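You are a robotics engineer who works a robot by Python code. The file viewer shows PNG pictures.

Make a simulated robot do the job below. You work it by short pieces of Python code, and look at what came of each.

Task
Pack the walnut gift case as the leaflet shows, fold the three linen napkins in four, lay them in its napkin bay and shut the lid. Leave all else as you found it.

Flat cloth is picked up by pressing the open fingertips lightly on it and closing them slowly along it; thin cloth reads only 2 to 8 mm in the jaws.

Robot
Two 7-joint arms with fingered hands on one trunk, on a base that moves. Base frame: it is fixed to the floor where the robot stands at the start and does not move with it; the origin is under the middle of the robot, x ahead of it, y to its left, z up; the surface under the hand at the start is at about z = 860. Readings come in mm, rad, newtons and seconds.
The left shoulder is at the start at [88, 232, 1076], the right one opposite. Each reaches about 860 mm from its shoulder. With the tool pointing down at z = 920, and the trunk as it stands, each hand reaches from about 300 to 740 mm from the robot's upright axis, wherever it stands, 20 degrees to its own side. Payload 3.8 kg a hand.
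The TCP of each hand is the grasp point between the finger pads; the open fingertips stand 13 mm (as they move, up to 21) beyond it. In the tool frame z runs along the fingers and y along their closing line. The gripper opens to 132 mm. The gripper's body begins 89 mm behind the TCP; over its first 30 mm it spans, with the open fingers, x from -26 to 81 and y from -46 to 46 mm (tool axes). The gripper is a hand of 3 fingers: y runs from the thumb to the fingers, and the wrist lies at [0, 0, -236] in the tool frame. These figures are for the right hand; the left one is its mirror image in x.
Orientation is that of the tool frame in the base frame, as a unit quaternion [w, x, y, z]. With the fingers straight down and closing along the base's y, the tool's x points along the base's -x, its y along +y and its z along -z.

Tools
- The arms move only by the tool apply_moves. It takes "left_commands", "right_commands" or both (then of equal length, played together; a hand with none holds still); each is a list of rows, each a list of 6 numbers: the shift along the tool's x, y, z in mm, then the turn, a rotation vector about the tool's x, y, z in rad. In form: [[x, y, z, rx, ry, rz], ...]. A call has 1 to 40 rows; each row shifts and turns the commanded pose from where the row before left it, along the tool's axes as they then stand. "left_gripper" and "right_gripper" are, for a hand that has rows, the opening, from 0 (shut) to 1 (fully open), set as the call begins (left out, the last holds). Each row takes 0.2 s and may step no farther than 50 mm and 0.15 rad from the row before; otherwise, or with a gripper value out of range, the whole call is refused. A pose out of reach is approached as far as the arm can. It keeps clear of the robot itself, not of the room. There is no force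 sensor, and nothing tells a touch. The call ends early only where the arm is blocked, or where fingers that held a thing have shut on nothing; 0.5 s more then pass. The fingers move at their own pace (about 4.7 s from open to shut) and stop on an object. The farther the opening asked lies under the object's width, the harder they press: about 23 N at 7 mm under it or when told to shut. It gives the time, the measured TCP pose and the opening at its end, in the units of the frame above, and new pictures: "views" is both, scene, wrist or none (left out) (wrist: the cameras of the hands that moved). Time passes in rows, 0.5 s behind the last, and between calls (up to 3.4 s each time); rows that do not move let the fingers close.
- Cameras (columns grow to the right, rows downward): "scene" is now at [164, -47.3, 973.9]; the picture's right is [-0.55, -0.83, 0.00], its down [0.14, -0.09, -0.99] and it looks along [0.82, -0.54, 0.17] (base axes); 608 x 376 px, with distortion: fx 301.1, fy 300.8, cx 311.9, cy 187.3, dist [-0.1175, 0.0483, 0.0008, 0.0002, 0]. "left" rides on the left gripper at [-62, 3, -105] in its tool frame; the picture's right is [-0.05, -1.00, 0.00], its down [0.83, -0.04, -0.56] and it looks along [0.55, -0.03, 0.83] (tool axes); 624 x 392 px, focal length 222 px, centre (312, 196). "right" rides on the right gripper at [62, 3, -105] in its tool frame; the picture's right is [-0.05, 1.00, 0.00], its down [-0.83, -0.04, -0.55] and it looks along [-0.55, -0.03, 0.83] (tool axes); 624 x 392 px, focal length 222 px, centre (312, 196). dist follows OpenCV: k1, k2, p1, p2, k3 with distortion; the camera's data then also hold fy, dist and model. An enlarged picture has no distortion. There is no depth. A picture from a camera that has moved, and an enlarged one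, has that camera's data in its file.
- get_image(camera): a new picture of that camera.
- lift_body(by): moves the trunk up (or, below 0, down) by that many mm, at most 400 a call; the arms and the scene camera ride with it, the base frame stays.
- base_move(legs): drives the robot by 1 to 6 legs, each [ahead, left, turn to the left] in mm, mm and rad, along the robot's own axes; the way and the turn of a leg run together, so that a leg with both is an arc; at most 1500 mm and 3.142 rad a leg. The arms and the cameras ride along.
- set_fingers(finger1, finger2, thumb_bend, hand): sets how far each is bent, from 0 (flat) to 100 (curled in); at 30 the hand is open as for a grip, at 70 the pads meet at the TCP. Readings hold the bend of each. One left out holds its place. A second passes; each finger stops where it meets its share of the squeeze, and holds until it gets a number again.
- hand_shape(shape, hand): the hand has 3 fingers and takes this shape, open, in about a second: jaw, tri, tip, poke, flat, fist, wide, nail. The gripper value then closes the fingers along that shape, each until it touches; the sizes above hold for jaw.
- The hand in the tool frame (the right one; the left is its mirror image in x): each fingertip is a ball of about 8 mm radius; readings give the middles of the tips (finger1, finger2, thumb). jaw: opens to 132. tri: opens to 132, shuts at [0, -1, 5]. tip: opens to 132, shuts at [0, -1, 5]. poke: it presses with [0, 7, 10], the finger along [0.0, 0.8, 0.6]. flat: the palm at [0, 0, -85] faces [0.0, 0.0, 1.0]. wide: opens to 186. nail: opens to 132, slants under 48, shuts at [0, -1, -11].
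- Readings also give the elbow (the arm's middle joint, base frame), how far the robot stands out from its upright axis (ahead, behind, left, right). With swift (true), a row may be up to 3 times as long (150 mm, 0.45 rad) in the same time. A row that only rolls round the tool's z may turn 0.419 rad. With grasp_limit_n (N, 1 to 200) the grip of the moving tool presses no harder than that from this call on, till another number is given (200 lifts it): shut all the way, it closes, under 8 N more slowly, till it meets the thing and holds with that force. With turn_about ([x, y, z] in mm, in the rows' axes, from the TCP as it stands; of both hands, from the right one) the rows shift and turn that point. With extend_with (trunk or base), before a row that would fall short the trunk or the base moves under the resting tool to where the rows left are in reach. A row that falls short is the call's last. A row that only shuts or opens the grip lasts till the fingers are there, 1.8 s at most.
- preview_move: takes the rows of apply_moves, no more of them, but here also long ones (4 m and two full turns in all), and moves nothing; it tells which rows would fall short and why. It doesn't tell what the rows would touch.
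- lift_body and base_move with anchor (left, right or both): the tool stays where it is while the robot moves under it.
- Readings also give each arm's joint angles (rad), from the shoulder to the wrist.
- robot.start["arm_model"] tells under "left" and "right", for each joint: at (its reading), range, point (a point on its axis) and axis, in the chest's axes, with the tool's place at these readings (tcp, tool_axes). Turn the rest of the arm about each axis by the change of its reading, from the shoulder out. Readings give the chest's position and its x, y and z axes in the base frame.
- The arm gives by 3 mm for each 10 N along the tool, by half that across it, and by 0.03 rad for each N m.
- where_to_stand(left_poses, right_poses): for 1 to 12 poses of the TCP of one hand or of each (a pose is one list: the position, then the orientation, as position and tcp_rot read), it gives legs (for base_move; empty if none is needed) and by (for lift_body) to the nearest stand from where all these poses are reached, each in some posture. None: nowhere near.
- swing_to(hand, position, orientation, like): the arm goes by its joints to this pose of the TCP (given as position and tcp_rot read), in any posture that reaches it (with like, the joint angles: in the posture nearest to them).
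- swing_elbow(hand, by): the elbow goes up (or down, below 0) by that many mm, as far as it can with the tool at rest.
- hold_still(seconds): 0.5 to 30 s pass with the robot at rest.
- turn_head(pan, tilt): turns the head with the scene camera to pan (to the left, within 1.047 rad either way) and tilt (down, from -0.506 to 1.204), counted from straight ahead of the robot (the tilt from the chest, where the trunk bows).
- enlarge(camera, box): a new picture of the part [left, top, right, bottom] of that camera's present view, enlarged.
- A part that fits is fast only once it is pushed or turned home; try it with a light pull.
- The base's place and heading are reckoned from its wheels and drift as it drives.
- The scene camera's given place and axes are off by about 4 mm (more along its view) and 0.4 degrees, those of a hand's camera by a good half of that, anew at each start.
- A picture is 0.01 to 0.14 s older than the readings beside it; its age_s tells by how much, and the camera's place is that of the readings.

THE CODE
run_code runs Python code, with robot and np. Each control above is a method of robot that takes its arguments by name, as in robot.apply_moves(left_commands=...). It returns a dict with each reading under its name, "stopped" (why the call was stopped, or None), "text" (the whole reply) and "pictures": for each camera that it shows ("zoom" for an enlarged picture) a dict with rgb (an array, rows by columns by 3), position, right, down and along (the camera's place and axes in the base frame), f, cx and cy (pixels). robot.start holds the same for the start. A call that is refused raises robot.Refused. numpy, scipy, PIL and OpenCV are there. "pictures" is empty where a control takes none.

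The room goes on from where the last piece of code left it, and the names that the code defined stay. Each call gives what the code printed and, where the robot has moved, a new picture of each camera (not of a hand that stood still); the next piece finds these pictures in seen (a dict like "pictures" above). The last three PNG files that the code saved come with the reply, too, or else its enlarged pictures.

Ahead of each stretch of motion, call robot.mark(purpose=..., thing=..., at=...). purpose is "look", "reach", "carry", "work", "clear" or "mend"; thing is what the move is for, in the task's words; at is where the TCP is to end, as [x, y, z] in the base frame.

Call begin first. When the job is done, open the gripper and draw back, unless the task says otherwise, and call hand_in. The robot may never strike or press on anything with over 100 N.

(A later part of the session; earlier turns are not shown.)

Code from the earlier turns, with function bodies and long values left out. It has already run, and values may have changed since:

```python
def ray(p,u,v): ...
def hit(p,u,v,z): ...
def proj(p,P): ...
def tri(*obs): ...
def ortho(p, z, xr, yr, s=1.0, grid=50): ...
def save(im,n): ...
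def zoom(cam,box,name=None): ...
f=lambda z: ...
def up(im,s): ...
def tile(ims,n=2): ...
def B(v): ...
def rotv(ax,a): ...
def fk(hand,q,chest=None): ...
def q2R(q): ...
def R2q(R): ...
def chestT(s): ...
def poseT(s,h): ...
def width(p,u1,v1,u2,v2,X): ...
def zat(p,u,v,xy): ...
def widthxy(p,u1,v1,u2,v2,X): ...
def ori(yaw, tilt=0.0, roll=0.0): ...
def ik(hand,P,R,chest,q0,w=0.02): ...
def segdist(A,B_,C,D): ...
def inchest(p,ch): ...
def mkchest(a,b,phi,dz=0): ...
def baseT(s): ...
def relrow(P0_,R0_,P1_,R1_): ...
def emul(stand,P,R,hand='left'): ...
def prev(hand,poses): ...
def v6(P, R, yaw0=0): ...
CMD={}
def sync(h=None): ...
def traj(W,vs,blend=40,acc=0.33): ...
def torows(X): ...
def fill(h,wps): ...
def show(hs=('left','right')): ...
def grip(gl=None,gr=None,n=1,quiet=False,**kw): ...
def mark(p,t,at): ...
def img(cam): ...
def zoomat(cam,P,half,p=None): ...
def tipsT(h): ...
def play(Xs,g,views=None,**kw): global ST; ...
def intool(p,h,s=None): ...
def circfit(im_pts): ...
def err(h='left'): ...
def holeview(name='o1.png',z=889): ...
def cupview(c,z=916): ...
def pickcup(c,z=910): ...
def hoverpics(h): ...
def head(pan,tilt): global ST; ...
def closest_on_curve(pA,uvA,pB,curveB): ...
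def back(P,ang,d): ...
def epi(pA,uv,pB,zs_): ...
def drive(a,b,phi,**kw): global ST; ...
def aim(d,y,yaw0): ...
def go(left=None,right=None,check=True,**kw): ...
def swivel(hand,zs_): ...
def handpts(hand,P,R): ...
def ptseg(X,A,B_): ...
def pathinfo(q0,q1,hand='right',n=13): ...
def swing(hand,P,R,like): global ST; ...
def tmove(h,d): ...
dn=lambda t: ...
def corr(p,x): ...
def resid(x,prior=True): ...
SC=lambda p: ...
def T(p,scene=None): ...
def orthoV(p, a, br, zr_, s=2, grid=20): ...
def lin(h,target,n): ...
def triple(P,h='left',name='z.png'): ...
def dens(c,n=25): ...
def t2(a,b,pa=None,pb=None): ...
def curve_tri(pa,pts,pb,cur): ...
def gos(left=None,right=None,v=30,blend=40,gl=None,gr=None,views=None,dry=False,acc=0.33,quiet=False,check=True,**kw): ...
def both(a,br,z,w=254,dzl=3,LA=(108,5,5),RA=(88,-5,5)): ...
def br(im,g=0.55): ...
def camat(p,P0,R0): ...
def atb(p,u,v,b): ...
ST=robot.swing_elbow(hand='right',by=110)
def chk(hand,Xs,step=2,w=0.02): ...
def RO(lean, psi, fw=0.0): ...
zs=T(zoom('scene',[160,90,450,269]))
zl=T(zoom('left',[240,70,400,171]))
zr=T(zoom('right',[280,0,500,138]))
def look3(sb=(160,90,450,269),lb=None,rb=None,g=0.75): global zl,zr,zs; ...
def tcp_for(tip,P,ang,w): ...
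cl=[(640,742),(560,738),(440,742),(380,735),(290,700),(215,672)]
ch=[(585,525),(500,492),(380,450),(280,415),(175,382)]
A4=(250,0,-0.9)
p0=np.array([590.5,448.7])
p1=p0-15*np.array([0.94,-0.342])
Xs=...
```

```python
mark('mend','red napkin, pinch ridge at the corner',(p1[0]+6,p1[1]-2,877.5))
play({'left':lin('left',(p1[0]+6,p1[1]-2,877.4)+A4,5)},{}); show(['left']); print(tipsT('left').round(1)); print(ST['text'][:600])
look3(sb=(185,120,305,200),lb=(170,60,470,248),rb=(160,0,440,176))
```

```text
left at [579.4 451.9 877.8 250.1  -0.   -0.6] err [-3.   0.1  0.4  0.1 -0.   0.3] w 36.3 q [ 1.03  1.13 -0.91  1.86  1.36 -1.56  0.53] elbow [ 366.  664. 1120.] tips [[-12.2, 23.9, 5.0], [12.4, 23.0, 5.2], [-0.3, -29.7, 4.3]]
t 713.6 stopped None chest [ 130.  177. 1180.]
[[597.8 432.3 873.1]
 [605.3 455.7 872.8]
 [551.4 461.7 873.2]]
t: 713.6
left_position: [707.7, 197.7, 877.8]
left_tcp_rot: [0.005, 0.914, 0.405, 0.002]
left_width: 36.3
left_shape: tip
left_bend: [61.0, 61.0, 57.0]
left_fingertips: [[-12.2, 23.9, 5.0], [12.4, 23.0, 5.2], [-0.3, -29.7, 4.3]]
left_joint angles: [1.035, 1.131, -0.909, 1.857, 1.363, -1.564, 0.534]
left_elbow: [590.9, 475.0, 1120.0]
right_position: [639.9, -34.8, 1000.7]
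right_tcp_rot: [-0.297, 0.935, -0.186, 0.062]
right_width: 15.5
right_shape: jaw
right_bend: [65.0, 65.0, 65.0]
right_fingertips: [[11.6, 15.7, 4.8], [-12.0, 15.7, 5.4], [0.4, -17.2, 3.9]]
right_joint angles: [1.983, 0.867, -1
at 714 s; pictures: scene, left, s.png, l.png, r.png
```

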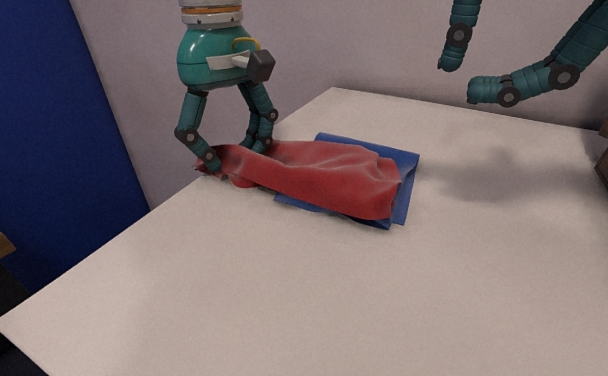

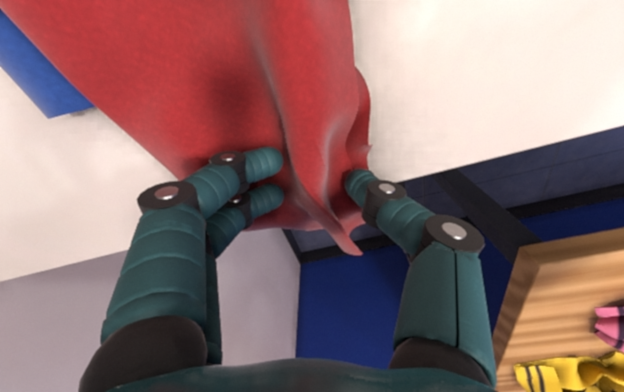

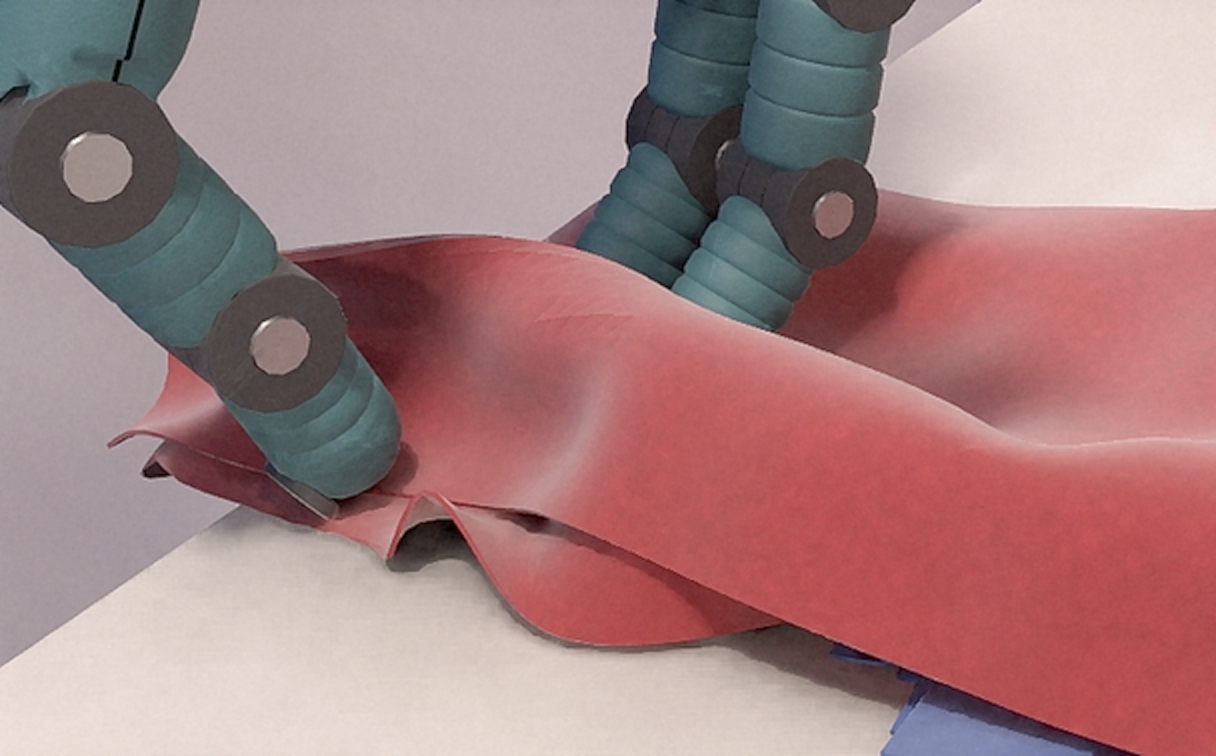

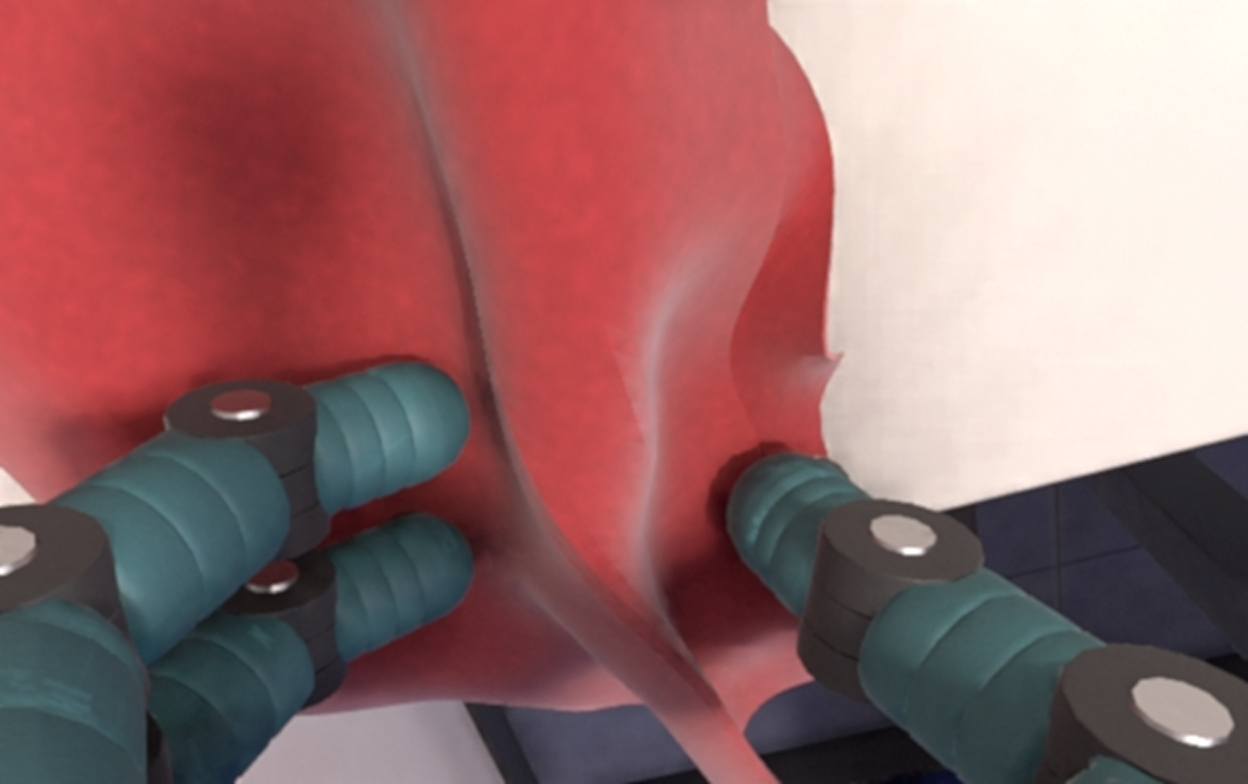

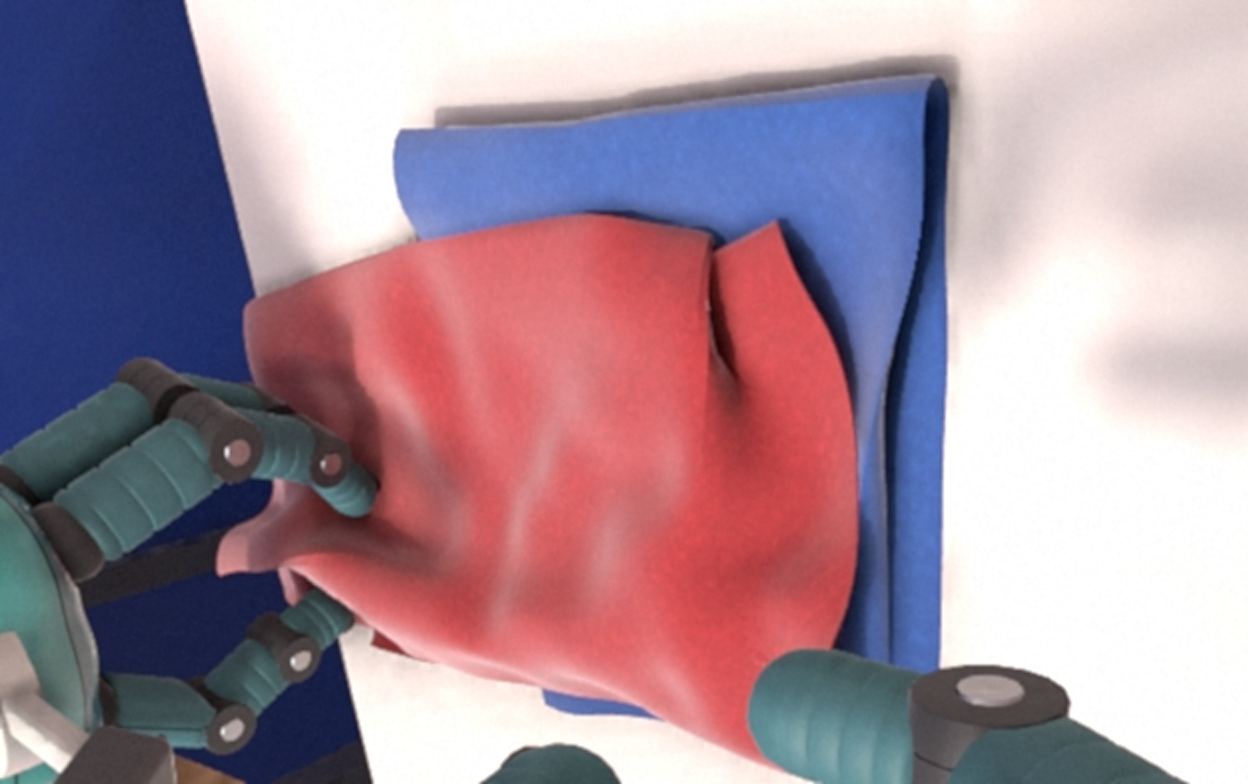

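```python
def tcp_loc(loc,P,ang): return tuple(np.array(P,float)-ori(*ang)@np.array(loc))+tuple(ang)
loc=(0,23.6,5.1); A5=(250,0,12); A6=(243,0,12)
c=np.array(CMD['left']); F0=c[:3]+ori(*c[3:])@np.array(loc); print(F0)
t1=tcp_loc(loc,(F0[0],F0[1],871.5),A5); t2_=tcp_loc(loc,(F0[0]+29,F0[1]-6,871.5),A6); print(np.round(t1),np.round(t2_))
mark('mend','red napkin, left end',t2_)
play({'left':np.concatenate([lin('left',t1,4),np.linspace(t1,t2_,8)[1:]])},{}); show(['left']); print(tipsT('left').round(1))
look3(sb=(185,120,305,200),lb=(170,60,470,248),rb=(160,0,440,176))
```

```text
[604.65 443.73 872.67]
[584. 451. 881. 250.   0.  12.] [614. 448. 881. 243.   0.  12.]
left at [612.  446.5 886.  242.8   0.1  11.3] err [-2.  -1.2  4.6 -0.2  0.1 -0.7] w 67.0 q [ 1.21  0.94 -1.    1.52  1.42 -1.77  0.3 ] elbow [ 418.  610. 1121.] tips [[-11.7, 40.8, 6.0], [12.8, 41.2, 6.4], [0.3, -43.3, 4.5]]
t 716.2 stopped None chest [ 130.  177. 1180.]
[[641.2 418.4 872.1]
 [652.7 440.  871.7]
 [573.6 466.6 890.1]]
at 716 s; pictures: scene, left, s.png, l.png, r.png
```

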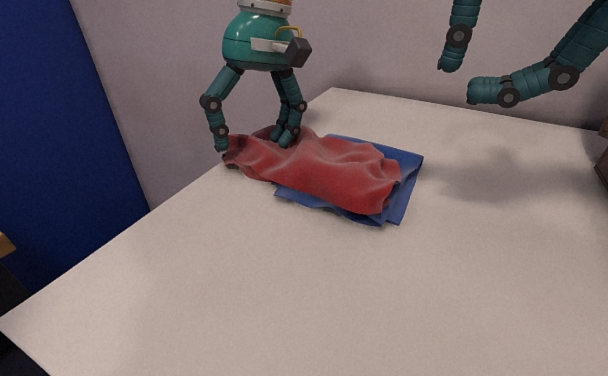

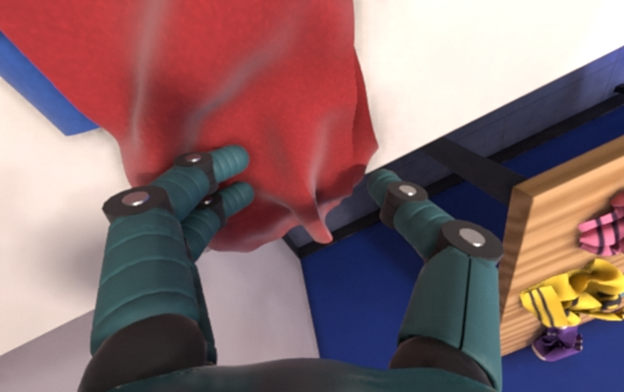

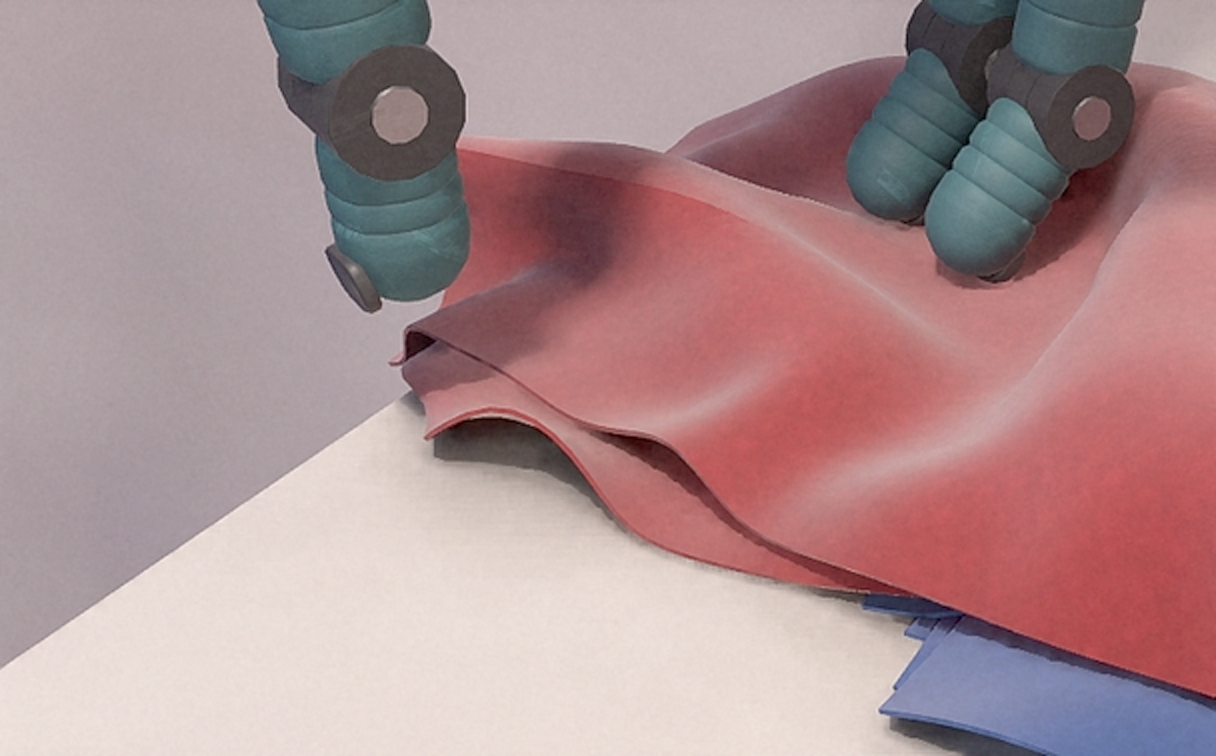

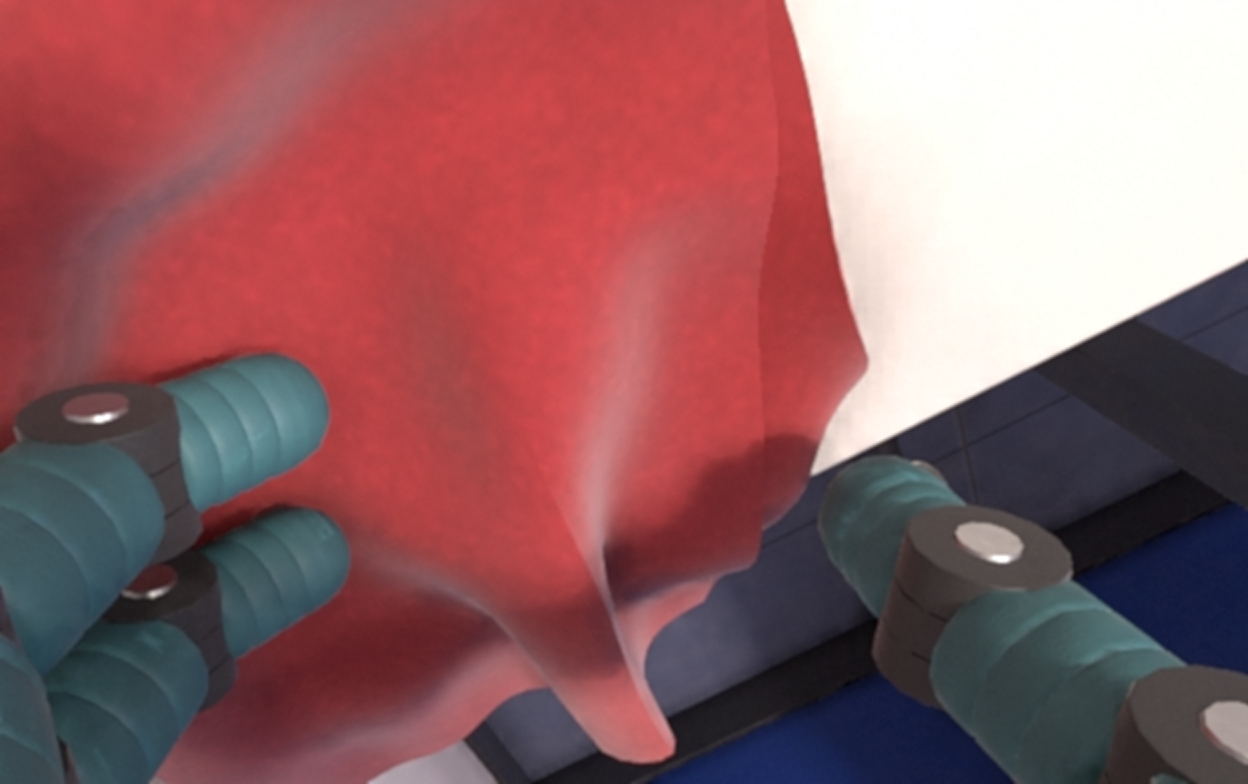

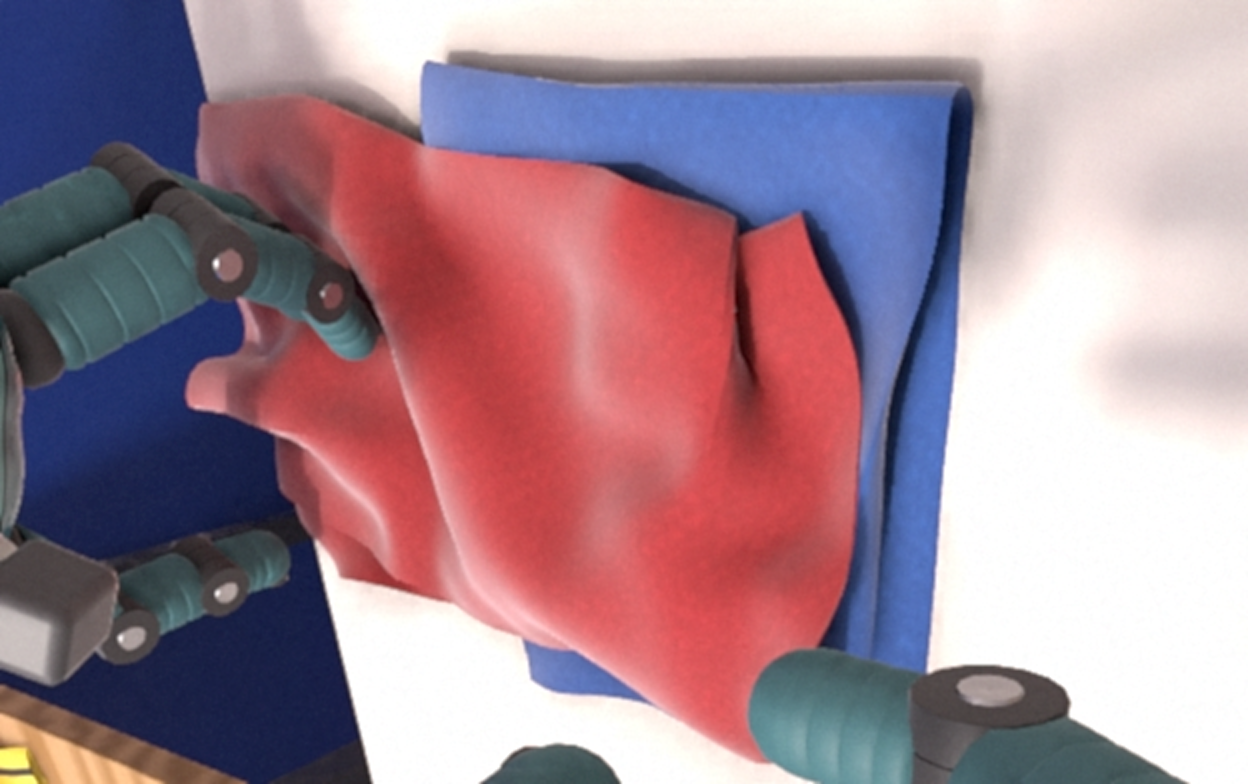

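```python
mark('reach','red napkin, left end',(640,512,916))
w=[(614,448,905,243,0,8),(628,480,925,205,0,-15),(640,512,916,180,0,-34)]
Xs=gos(left=w,v=[10,20,20],blend=10,dry=True); chk('left',Xs['left'],6)
gos(left=w,v=[10,20,20],blend=10,gl=56)
look3(sb=(190,90,450,251),lb=(130,0,490,226),rb=(160,0,440,176))
```

```text
22 rows: every row is in reach
left 
[614. 448. 881. 243.   0.  12.] [ 1.21  0.93 -1.    1.49  1.42 -1.77  0.28] 0.0 elbow [ 420.  607. 1120.] leaf 706
[619. 458. 911. 231.  -2.   1.] [ 1.15  1.08 -0.9   1.66  1.44 -1.64  0.08] 0.0 elbow [ 389.  645. 1134.] leaf 734
[626. 476. 922. 210.  -1. -12.] [ 1.03  1.21 -0.79  1.7   1.52 -1.45 -0.39] 0.0 elbow [ 351.  678. 1137.] leaf 772
[635. 498. 920. 191.  -1. -26.] [ 0.9   1.2  -0.64  1.5   1.75 -1.41 -1.01] 0.0 elbow [ 333.  686. 1118.] leaf 799
[640. 512. 916. 180.   0. -34.] [ 0.89  1.14 -0.59  1.28  1.86 -1.51 -1.37] 0.0 elbow [ 343.  675. 1103.] leaf 810
left at [638.  512.  915.6 179.9  -0.1 -33.8] err [-2.   0.  -0.4 -0.1 -0.1  0.2] w 56.2 q [ 0.91  1.17 -0.64  1.3   1.9  -1.48 -1.37] elbow [ 341.  680. 1110.] tips [[-11.9, 36.0, 5.8], [11.7, 35.2, 5.5], [0.0, -36.7, 4.6]]
t 721.0 stopped None chest [ 131.  178. 1180.]
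at 721 s; pictures: scene, left, s.png, l.png, r.png
```

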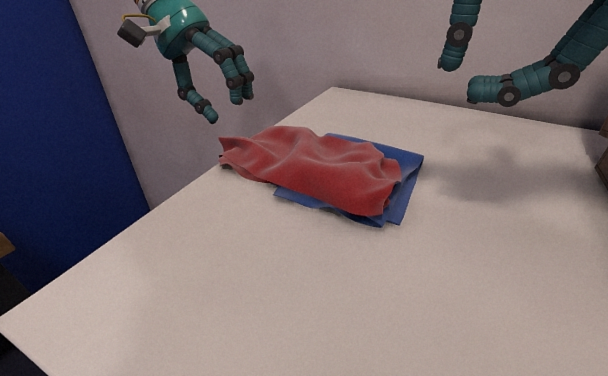

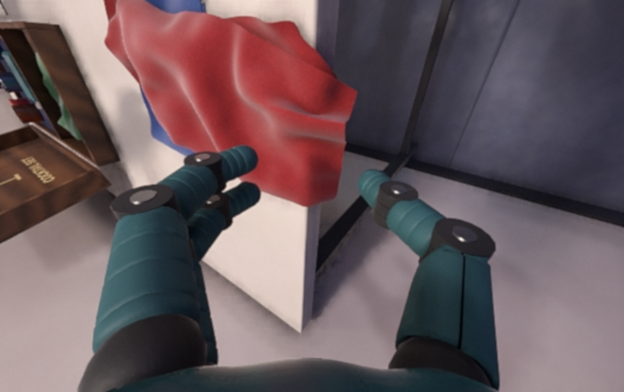

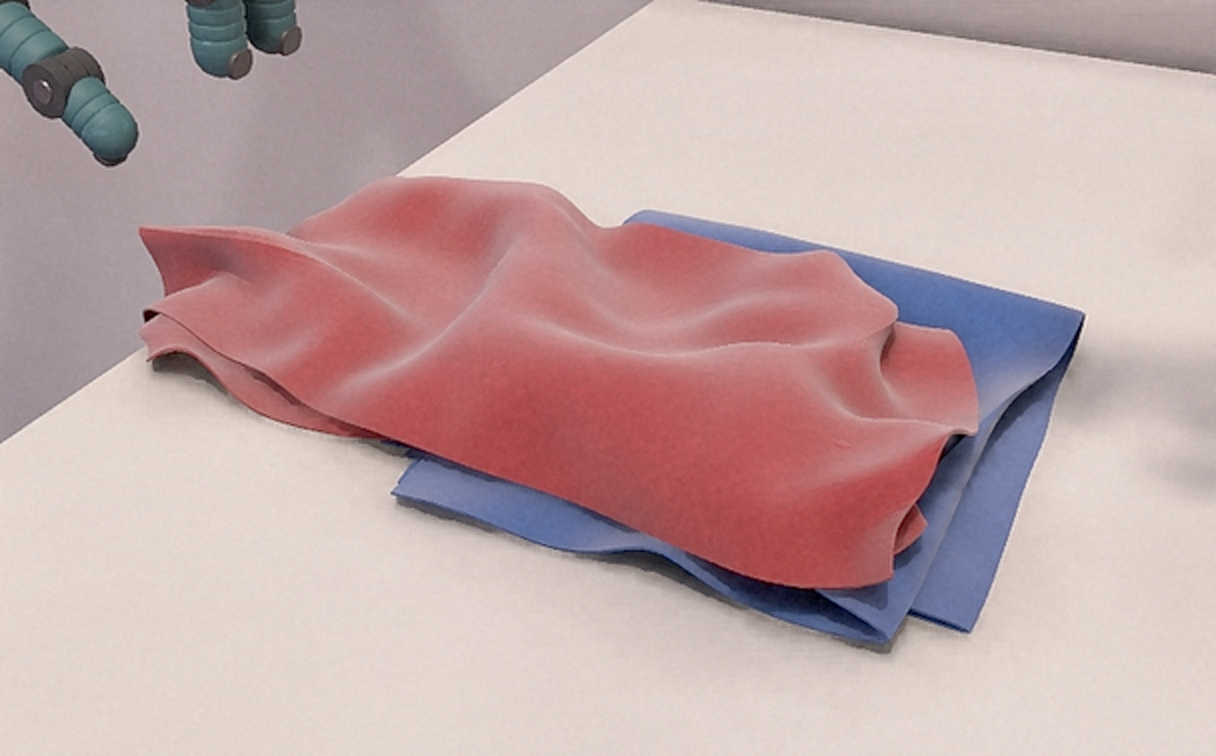

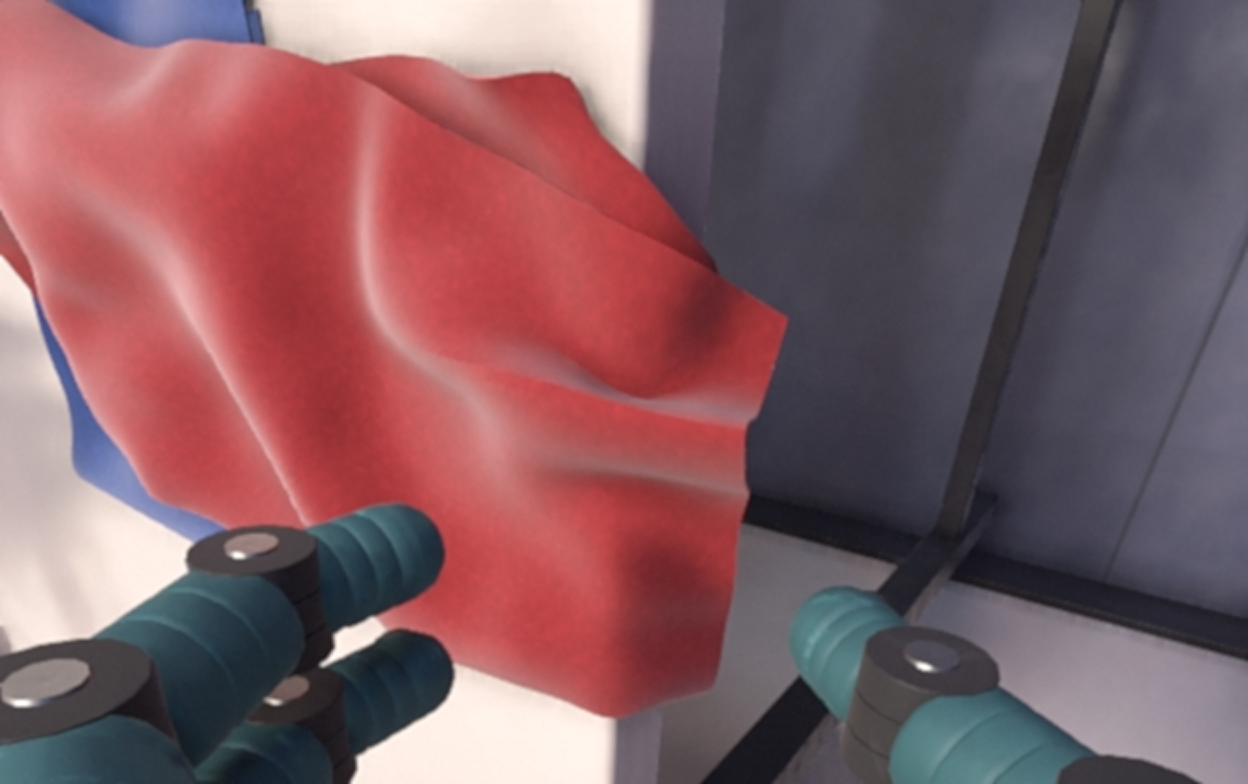

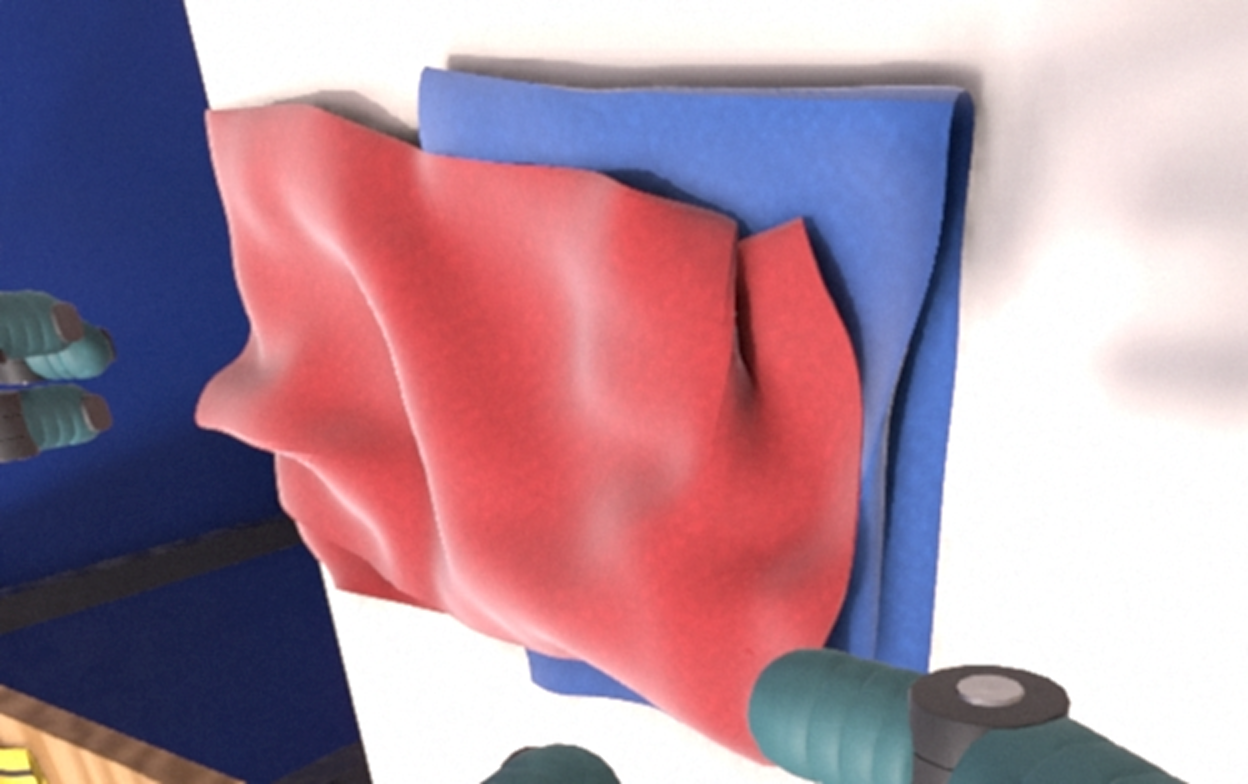

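```python
z2=T(zoom('left',[280,70,400,145])); save(br(up(z2['rgb'],2),0.8),'l.png')
z3=T(zoom('left',[270,140,390,215])); save(br(up(z3['rgb'],2),0.8),'l2.png')
print('crest',t2((140,229),(745,425),zs,zl),t2((200,422),(745,425),zr,zl))
print('low corner',t2((148,360),(567,76),zs,zl))
pl=img('left')
for nm,(u,v) in dict(D=(787,318),foot1=(757,418),foot2=(748,495),mid=(735,590),fold=(716,688),foldtop=(615,716)).items():
    o,d=ray(zl,u/2,v/2); print(nm,[ (o+d*(z-o[2])/d[2]).round(0) for z in (835,845,855,865)])
print(zl['position'])
print('blue',t2((640,211),(428,68),zs,zr),t2((1084,314),(962,90),zs,zr),'fold end',t2((952,331),(803,218),zs,zr),'pleat',t2((895,305),(735,220),zs,zr))
print('blue near',[hit(zs,u/2,v/2,864).round(0) for u,v in [(392,492),(888,643),(972,630)]],'A',[hit(zs,892/2,577/2,z).round(0) for z in (875,885)])
pr=img('right'); o2=ortho(pr,873,(500,730),(190,540),2.5); o1=ortho(pl,868,(500,730),(190,540),2.5); save(tile([br(o1,0.8),br(o2,0.9)],1),'o.png')
```

```text
crest (array([613.36, 510.03, 874.12]), [1.3, 1.3]) (array([615.75, 508.51, 872.48]), [0.7, 0.7])
low corner (array([562.48, 464.1 , 866.96]), [1.9, 1.9])
D [array([602., 498., 835.]), array([601., 502., 845.]), array([599., 506., 855.]), array([598., 510., 865.])]
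foot1 [array([624., 494., 835.]), array([621., 498., 845.]), array([618., 503., 855.]), array([615., 507., 865.])]
foot2 [array([642., 494., 835.]), array([638., 499., 845.]), array([634., 503., 855.]), array([631., 508., 865.])]
mid [array([668., 495., 835.]), array([663., 499., 845.]), array([657., 503., 855.]), array([652., 508., 865.])]
fold [array([700., 493., 835.]), array([693., 497., 845.]), array([686., 502., 855.]), array([678., 506., 865.])]
foldtop [array([726., 459., 835.]), array([717., 465., 845.]), array([708., 472., 855.]), array([699., 478., 865.])]
[ 576.69  568.97 1004.3 ]
blue (array([702.  , 378.68, 865.93]), [2.9, 2.9]) (array([684.32, 236.72, 872.65]), [2.3, 2.3]) fold end (array([666.49, 269.34, 869.01]), [1.2, 1.2]) pleat (array([666.98, 285.22, 872.22]), [2.2, 2.2])
blue near [array([542., 374., 864.]), array([543., 253., 864.]), array([555., 238., 864.])] A [array([551., 256., 875.]), array([539., 254., 885.])]
at 721 s; pictures: l.png, l2.png, o.png
```

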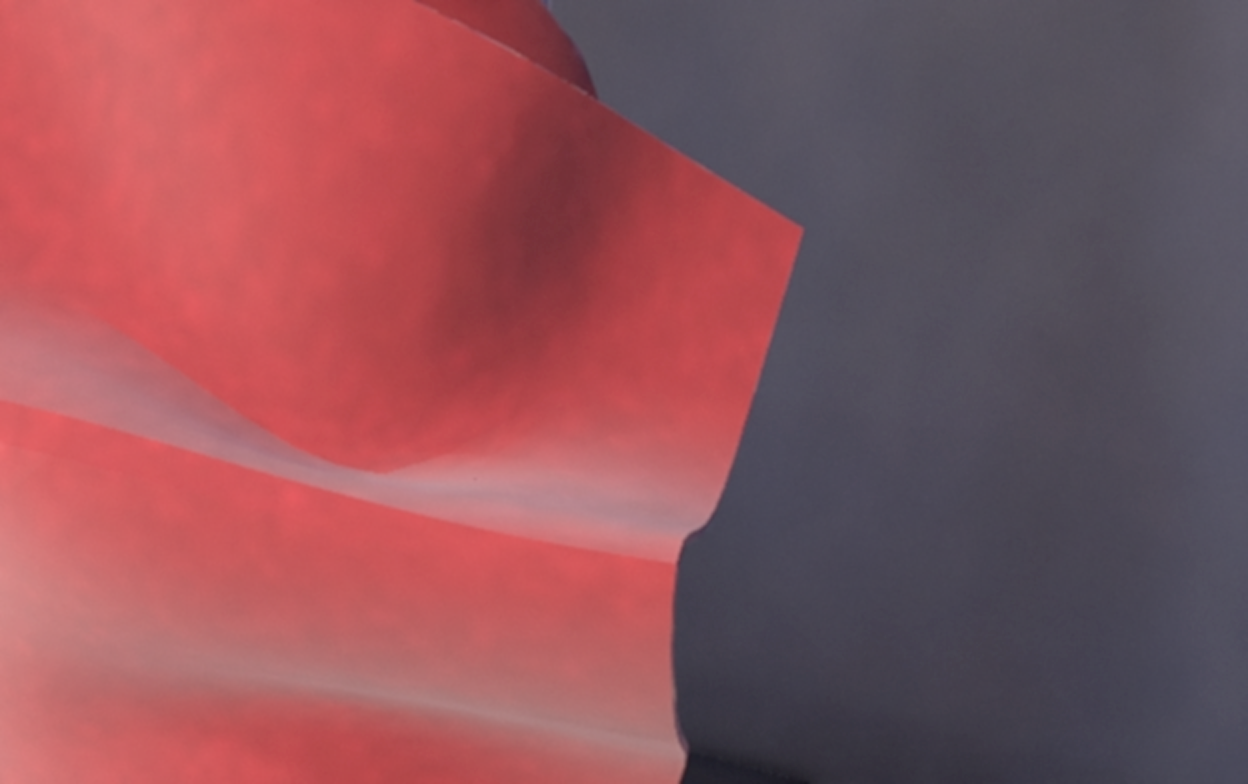

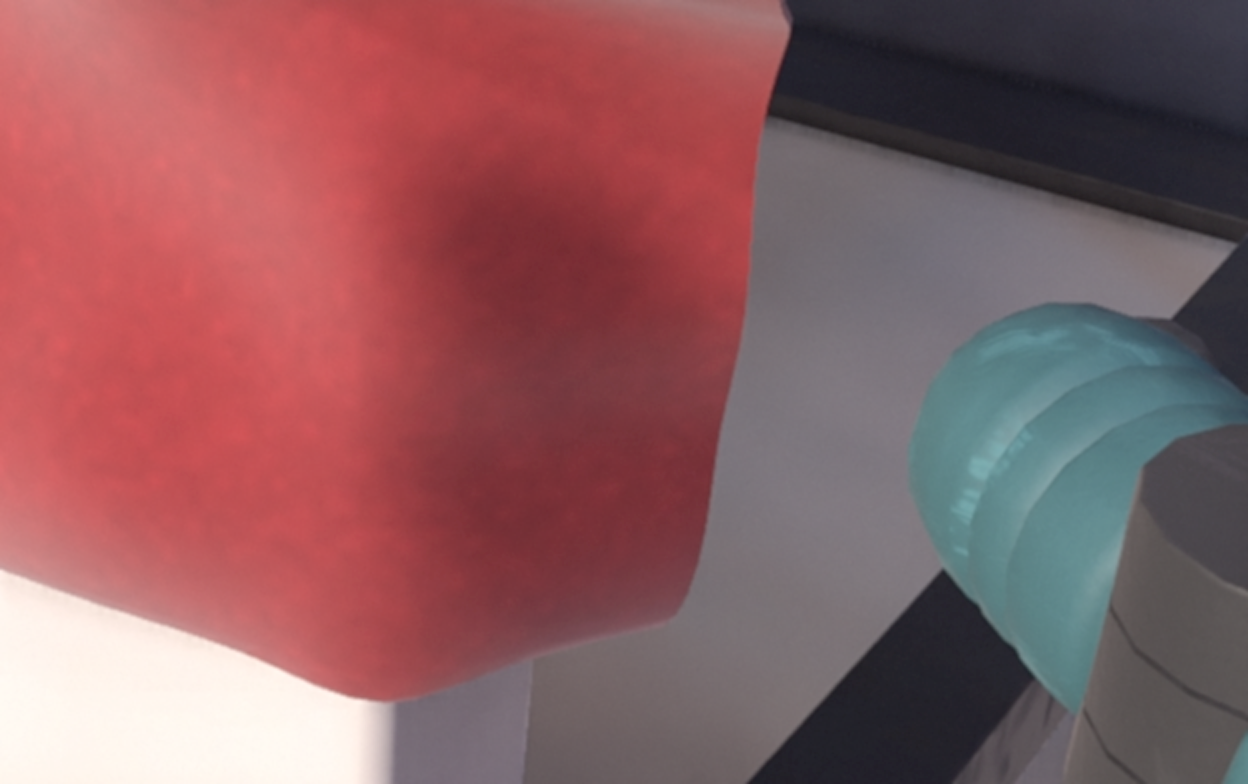

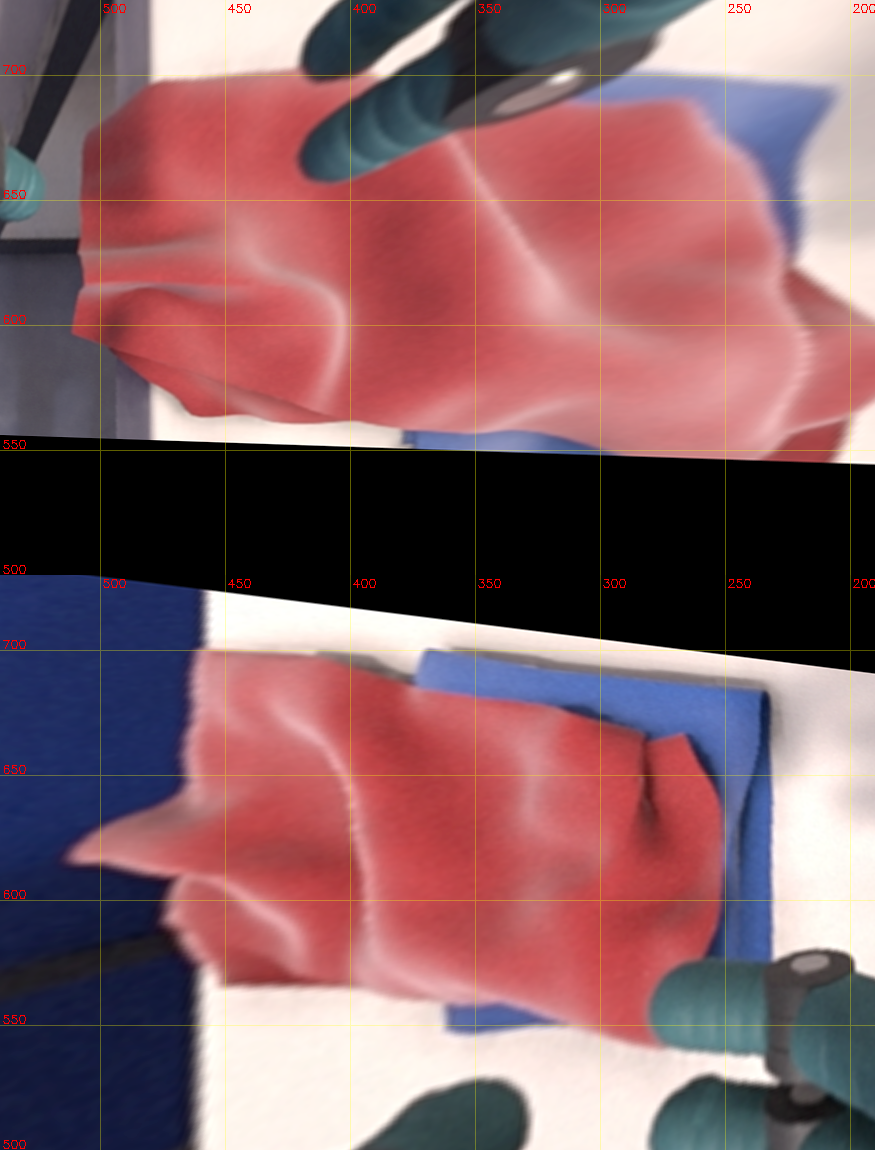

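```python
S=(180,0,-55); aa=657
mark('reach','red napkin, left end',(aa,468.5,863))
w=[(aa,506,880,180,0,-50),(aa,496,863)+S,(aa,468.5,863)+S]
Xs=gos(left=w,v=[16,12,8],blend=8,dry=True); chk('left',Xs['left'],4)
gos(left=w,v=[16,12,8],blend=8,gl=64); print(tipsT('left').round(1))
look3(sb=(180,90,340,189),lb=(170,60,470,248),rb=(160,0,440,176))
```

```text
12 rows: every row is in reach
left 
[640. 512. 916. 180.   0. -34.] [ 0.91  1.16 -0.64  1.29  1.9  -1.48 -1.38] 0.0 elbow [ 343.  679. 1110.] leaf 811
[651. 508. 893. 180.   0. -44.] [ 0.88  1.06 -0.6   1.09  1.99 -1.5  -1.55] 0.0 elbow [ 352.  663. 1083.] leaf 806
[657. 496. 865. 180.   0. -54.] [ 0.88  0.93 -0.56  0.85  2.07 -1.56 -1.73] 0.0 elbow [ 367.  637. 1056.] leaf 797
[657. 468. 863. 180.   0. -55.] [ 0.85  0.92 -0.56  0.94  2.07 -1.5  -1.67] 0.0 elbow [ 363.  636. 1048.] leaf 791
[657. 468. 863. 180.   0. -55.] [ 0.85  0.92 -0.56  0.94  2.07 -1.5  -1.67] 0.0 elbow [ 363.  636. 1048.] leaf 791
left at [654.6 467.9 861.8 180.   -0.3 -54.8] err [-2.4 -0.6 -1.2 -0.  -0.3  0.2] w 63.3 q [ 0.85  0.94 -0.59  0.96  2.1  -1.48 -1.66] elbow [ 361.  639. 1049.] tips [[-13.1, 40.1, 4.5], [12.3, 40.6, 6.2], [-0.1, -41.0, 4.0]]
t 723.7 stopped None chest [ 131.  177. 1179.]
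[[641.6 441.1 892.1]
 [667.  439.4 891.3]
 [654.3 488.2 826. ]]
at 724 s; pictures: scene, left, s.png, l.png, r.png
```

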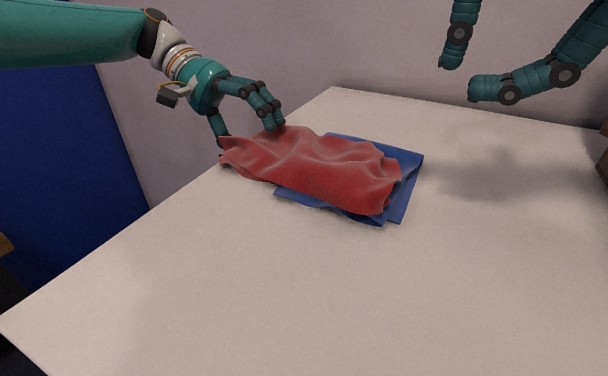

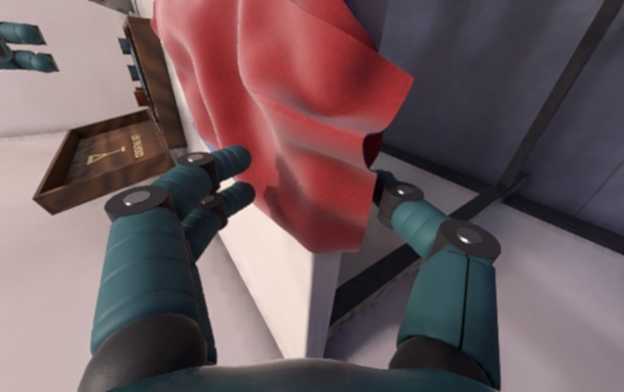

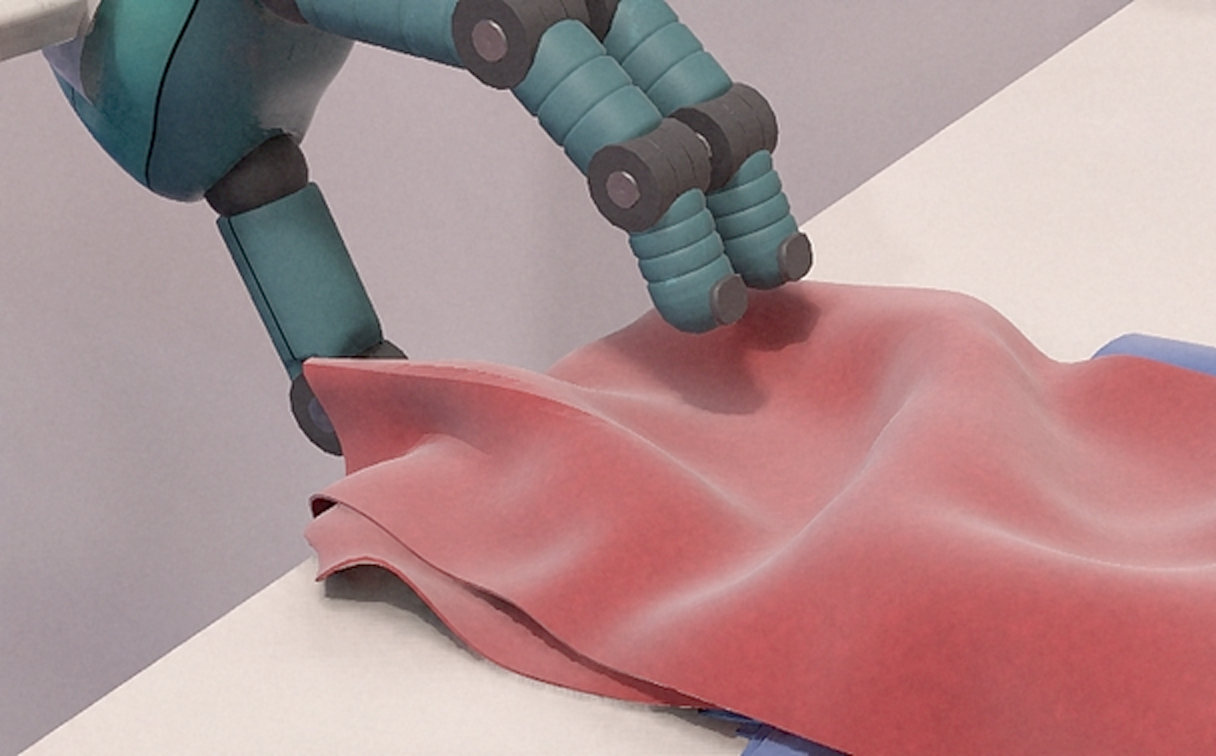

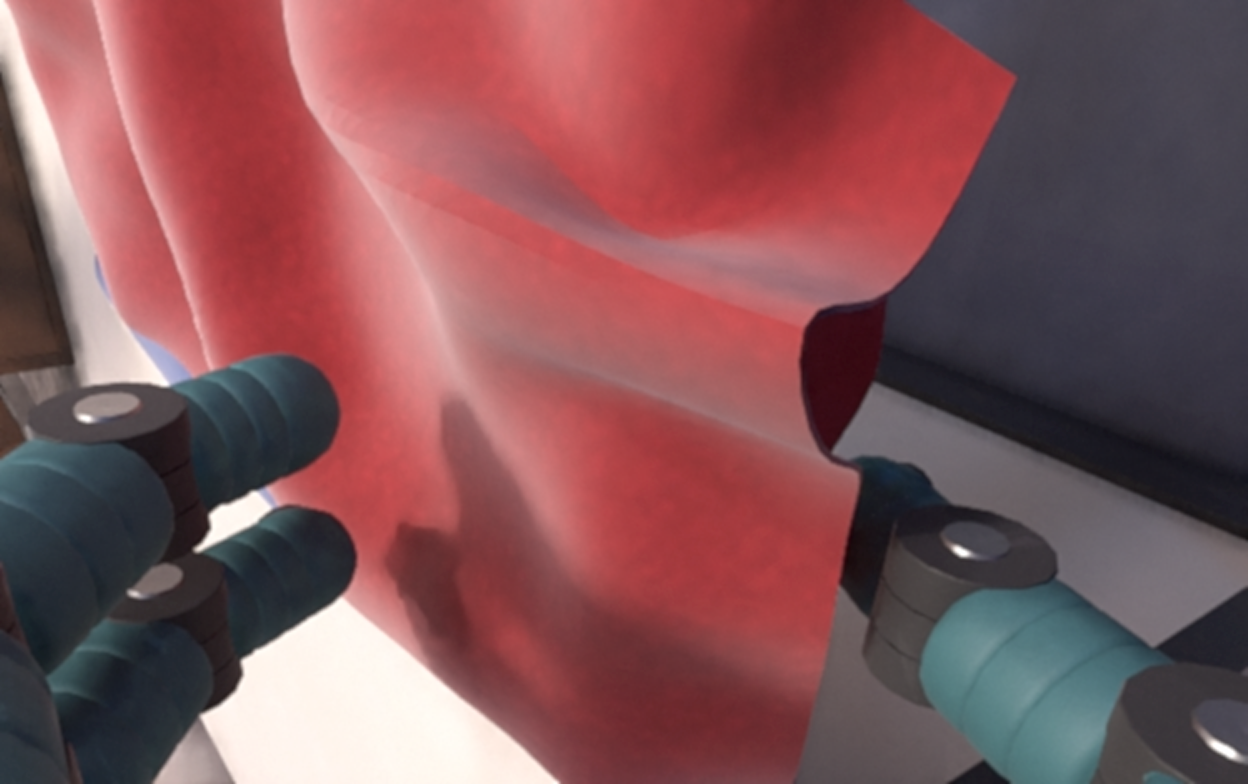

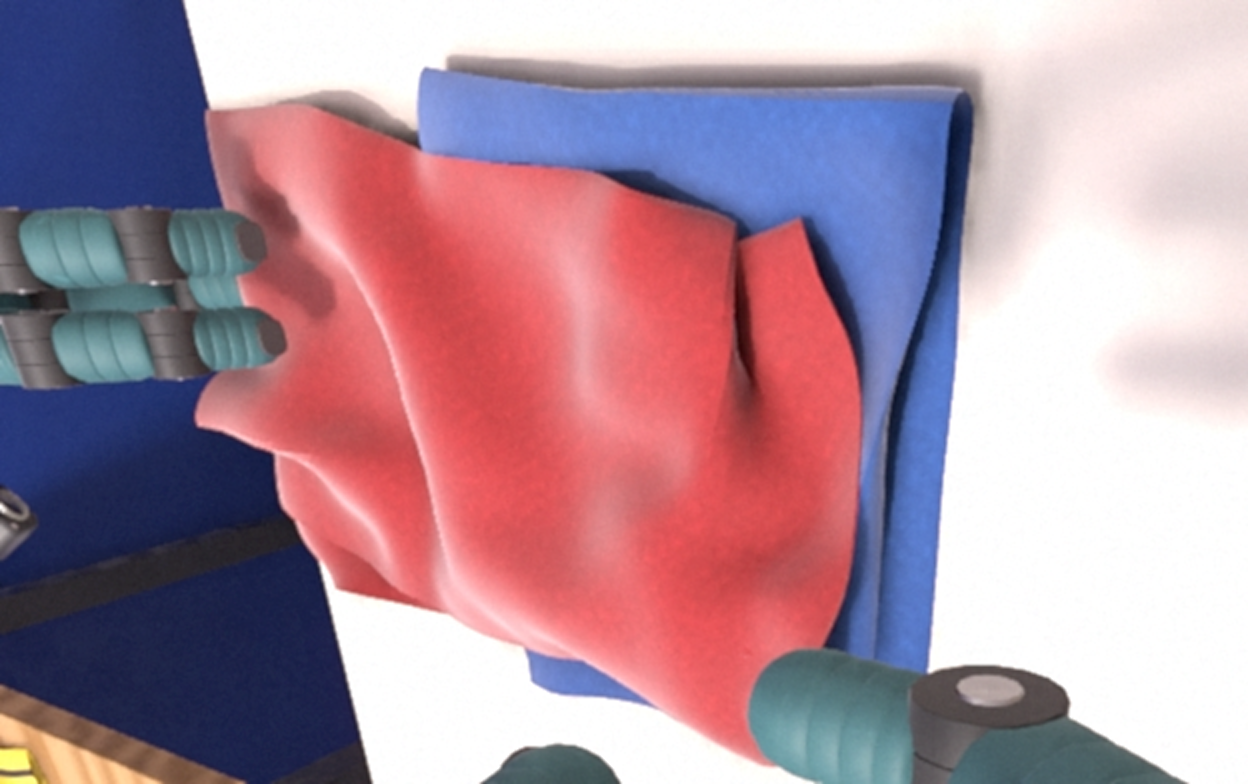

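```python
mark('reach','red napkin, left end',(aa,485.5,873.5))
play({'left':lin('left',(aa,480,869.5)+S,7)},{'left':27})
X=lin('left',(aa,486,874)+S,3); play({'left':np.concatenate([X,[X[-1]]*3])},{'left':0})
show(['left']); print(tipsT('left').round(1))
look3(sb=(180,90,340,189),lb=(170,60,470,248),rb=(160,0,440,176))
```

```text
left at [654.6 485.5 873.5 180.   -0.3 -54.8] err [-2.4 -0.5 -0.5 -0.  -0.3  0.2] w 5.2 q [ 0.86  0.96 -0.58  0.92  2.1  -1.53 -1.68] elbow [ 362.  643. 1057.] tips [[-12.4, 7.6, 2.9], [12.3, 7.0, 3.8], [0.2, -6.4, 1.0]]
t 727.1 stopped None chest [ 131.  177. 1179.]
[[642.2 478.8 878.1]
 [666.9 478.4 877. ]
 [654.7 488.4 867.7]]
at 728 s; pictures: scene, left, s.png, l.png, r.png
```

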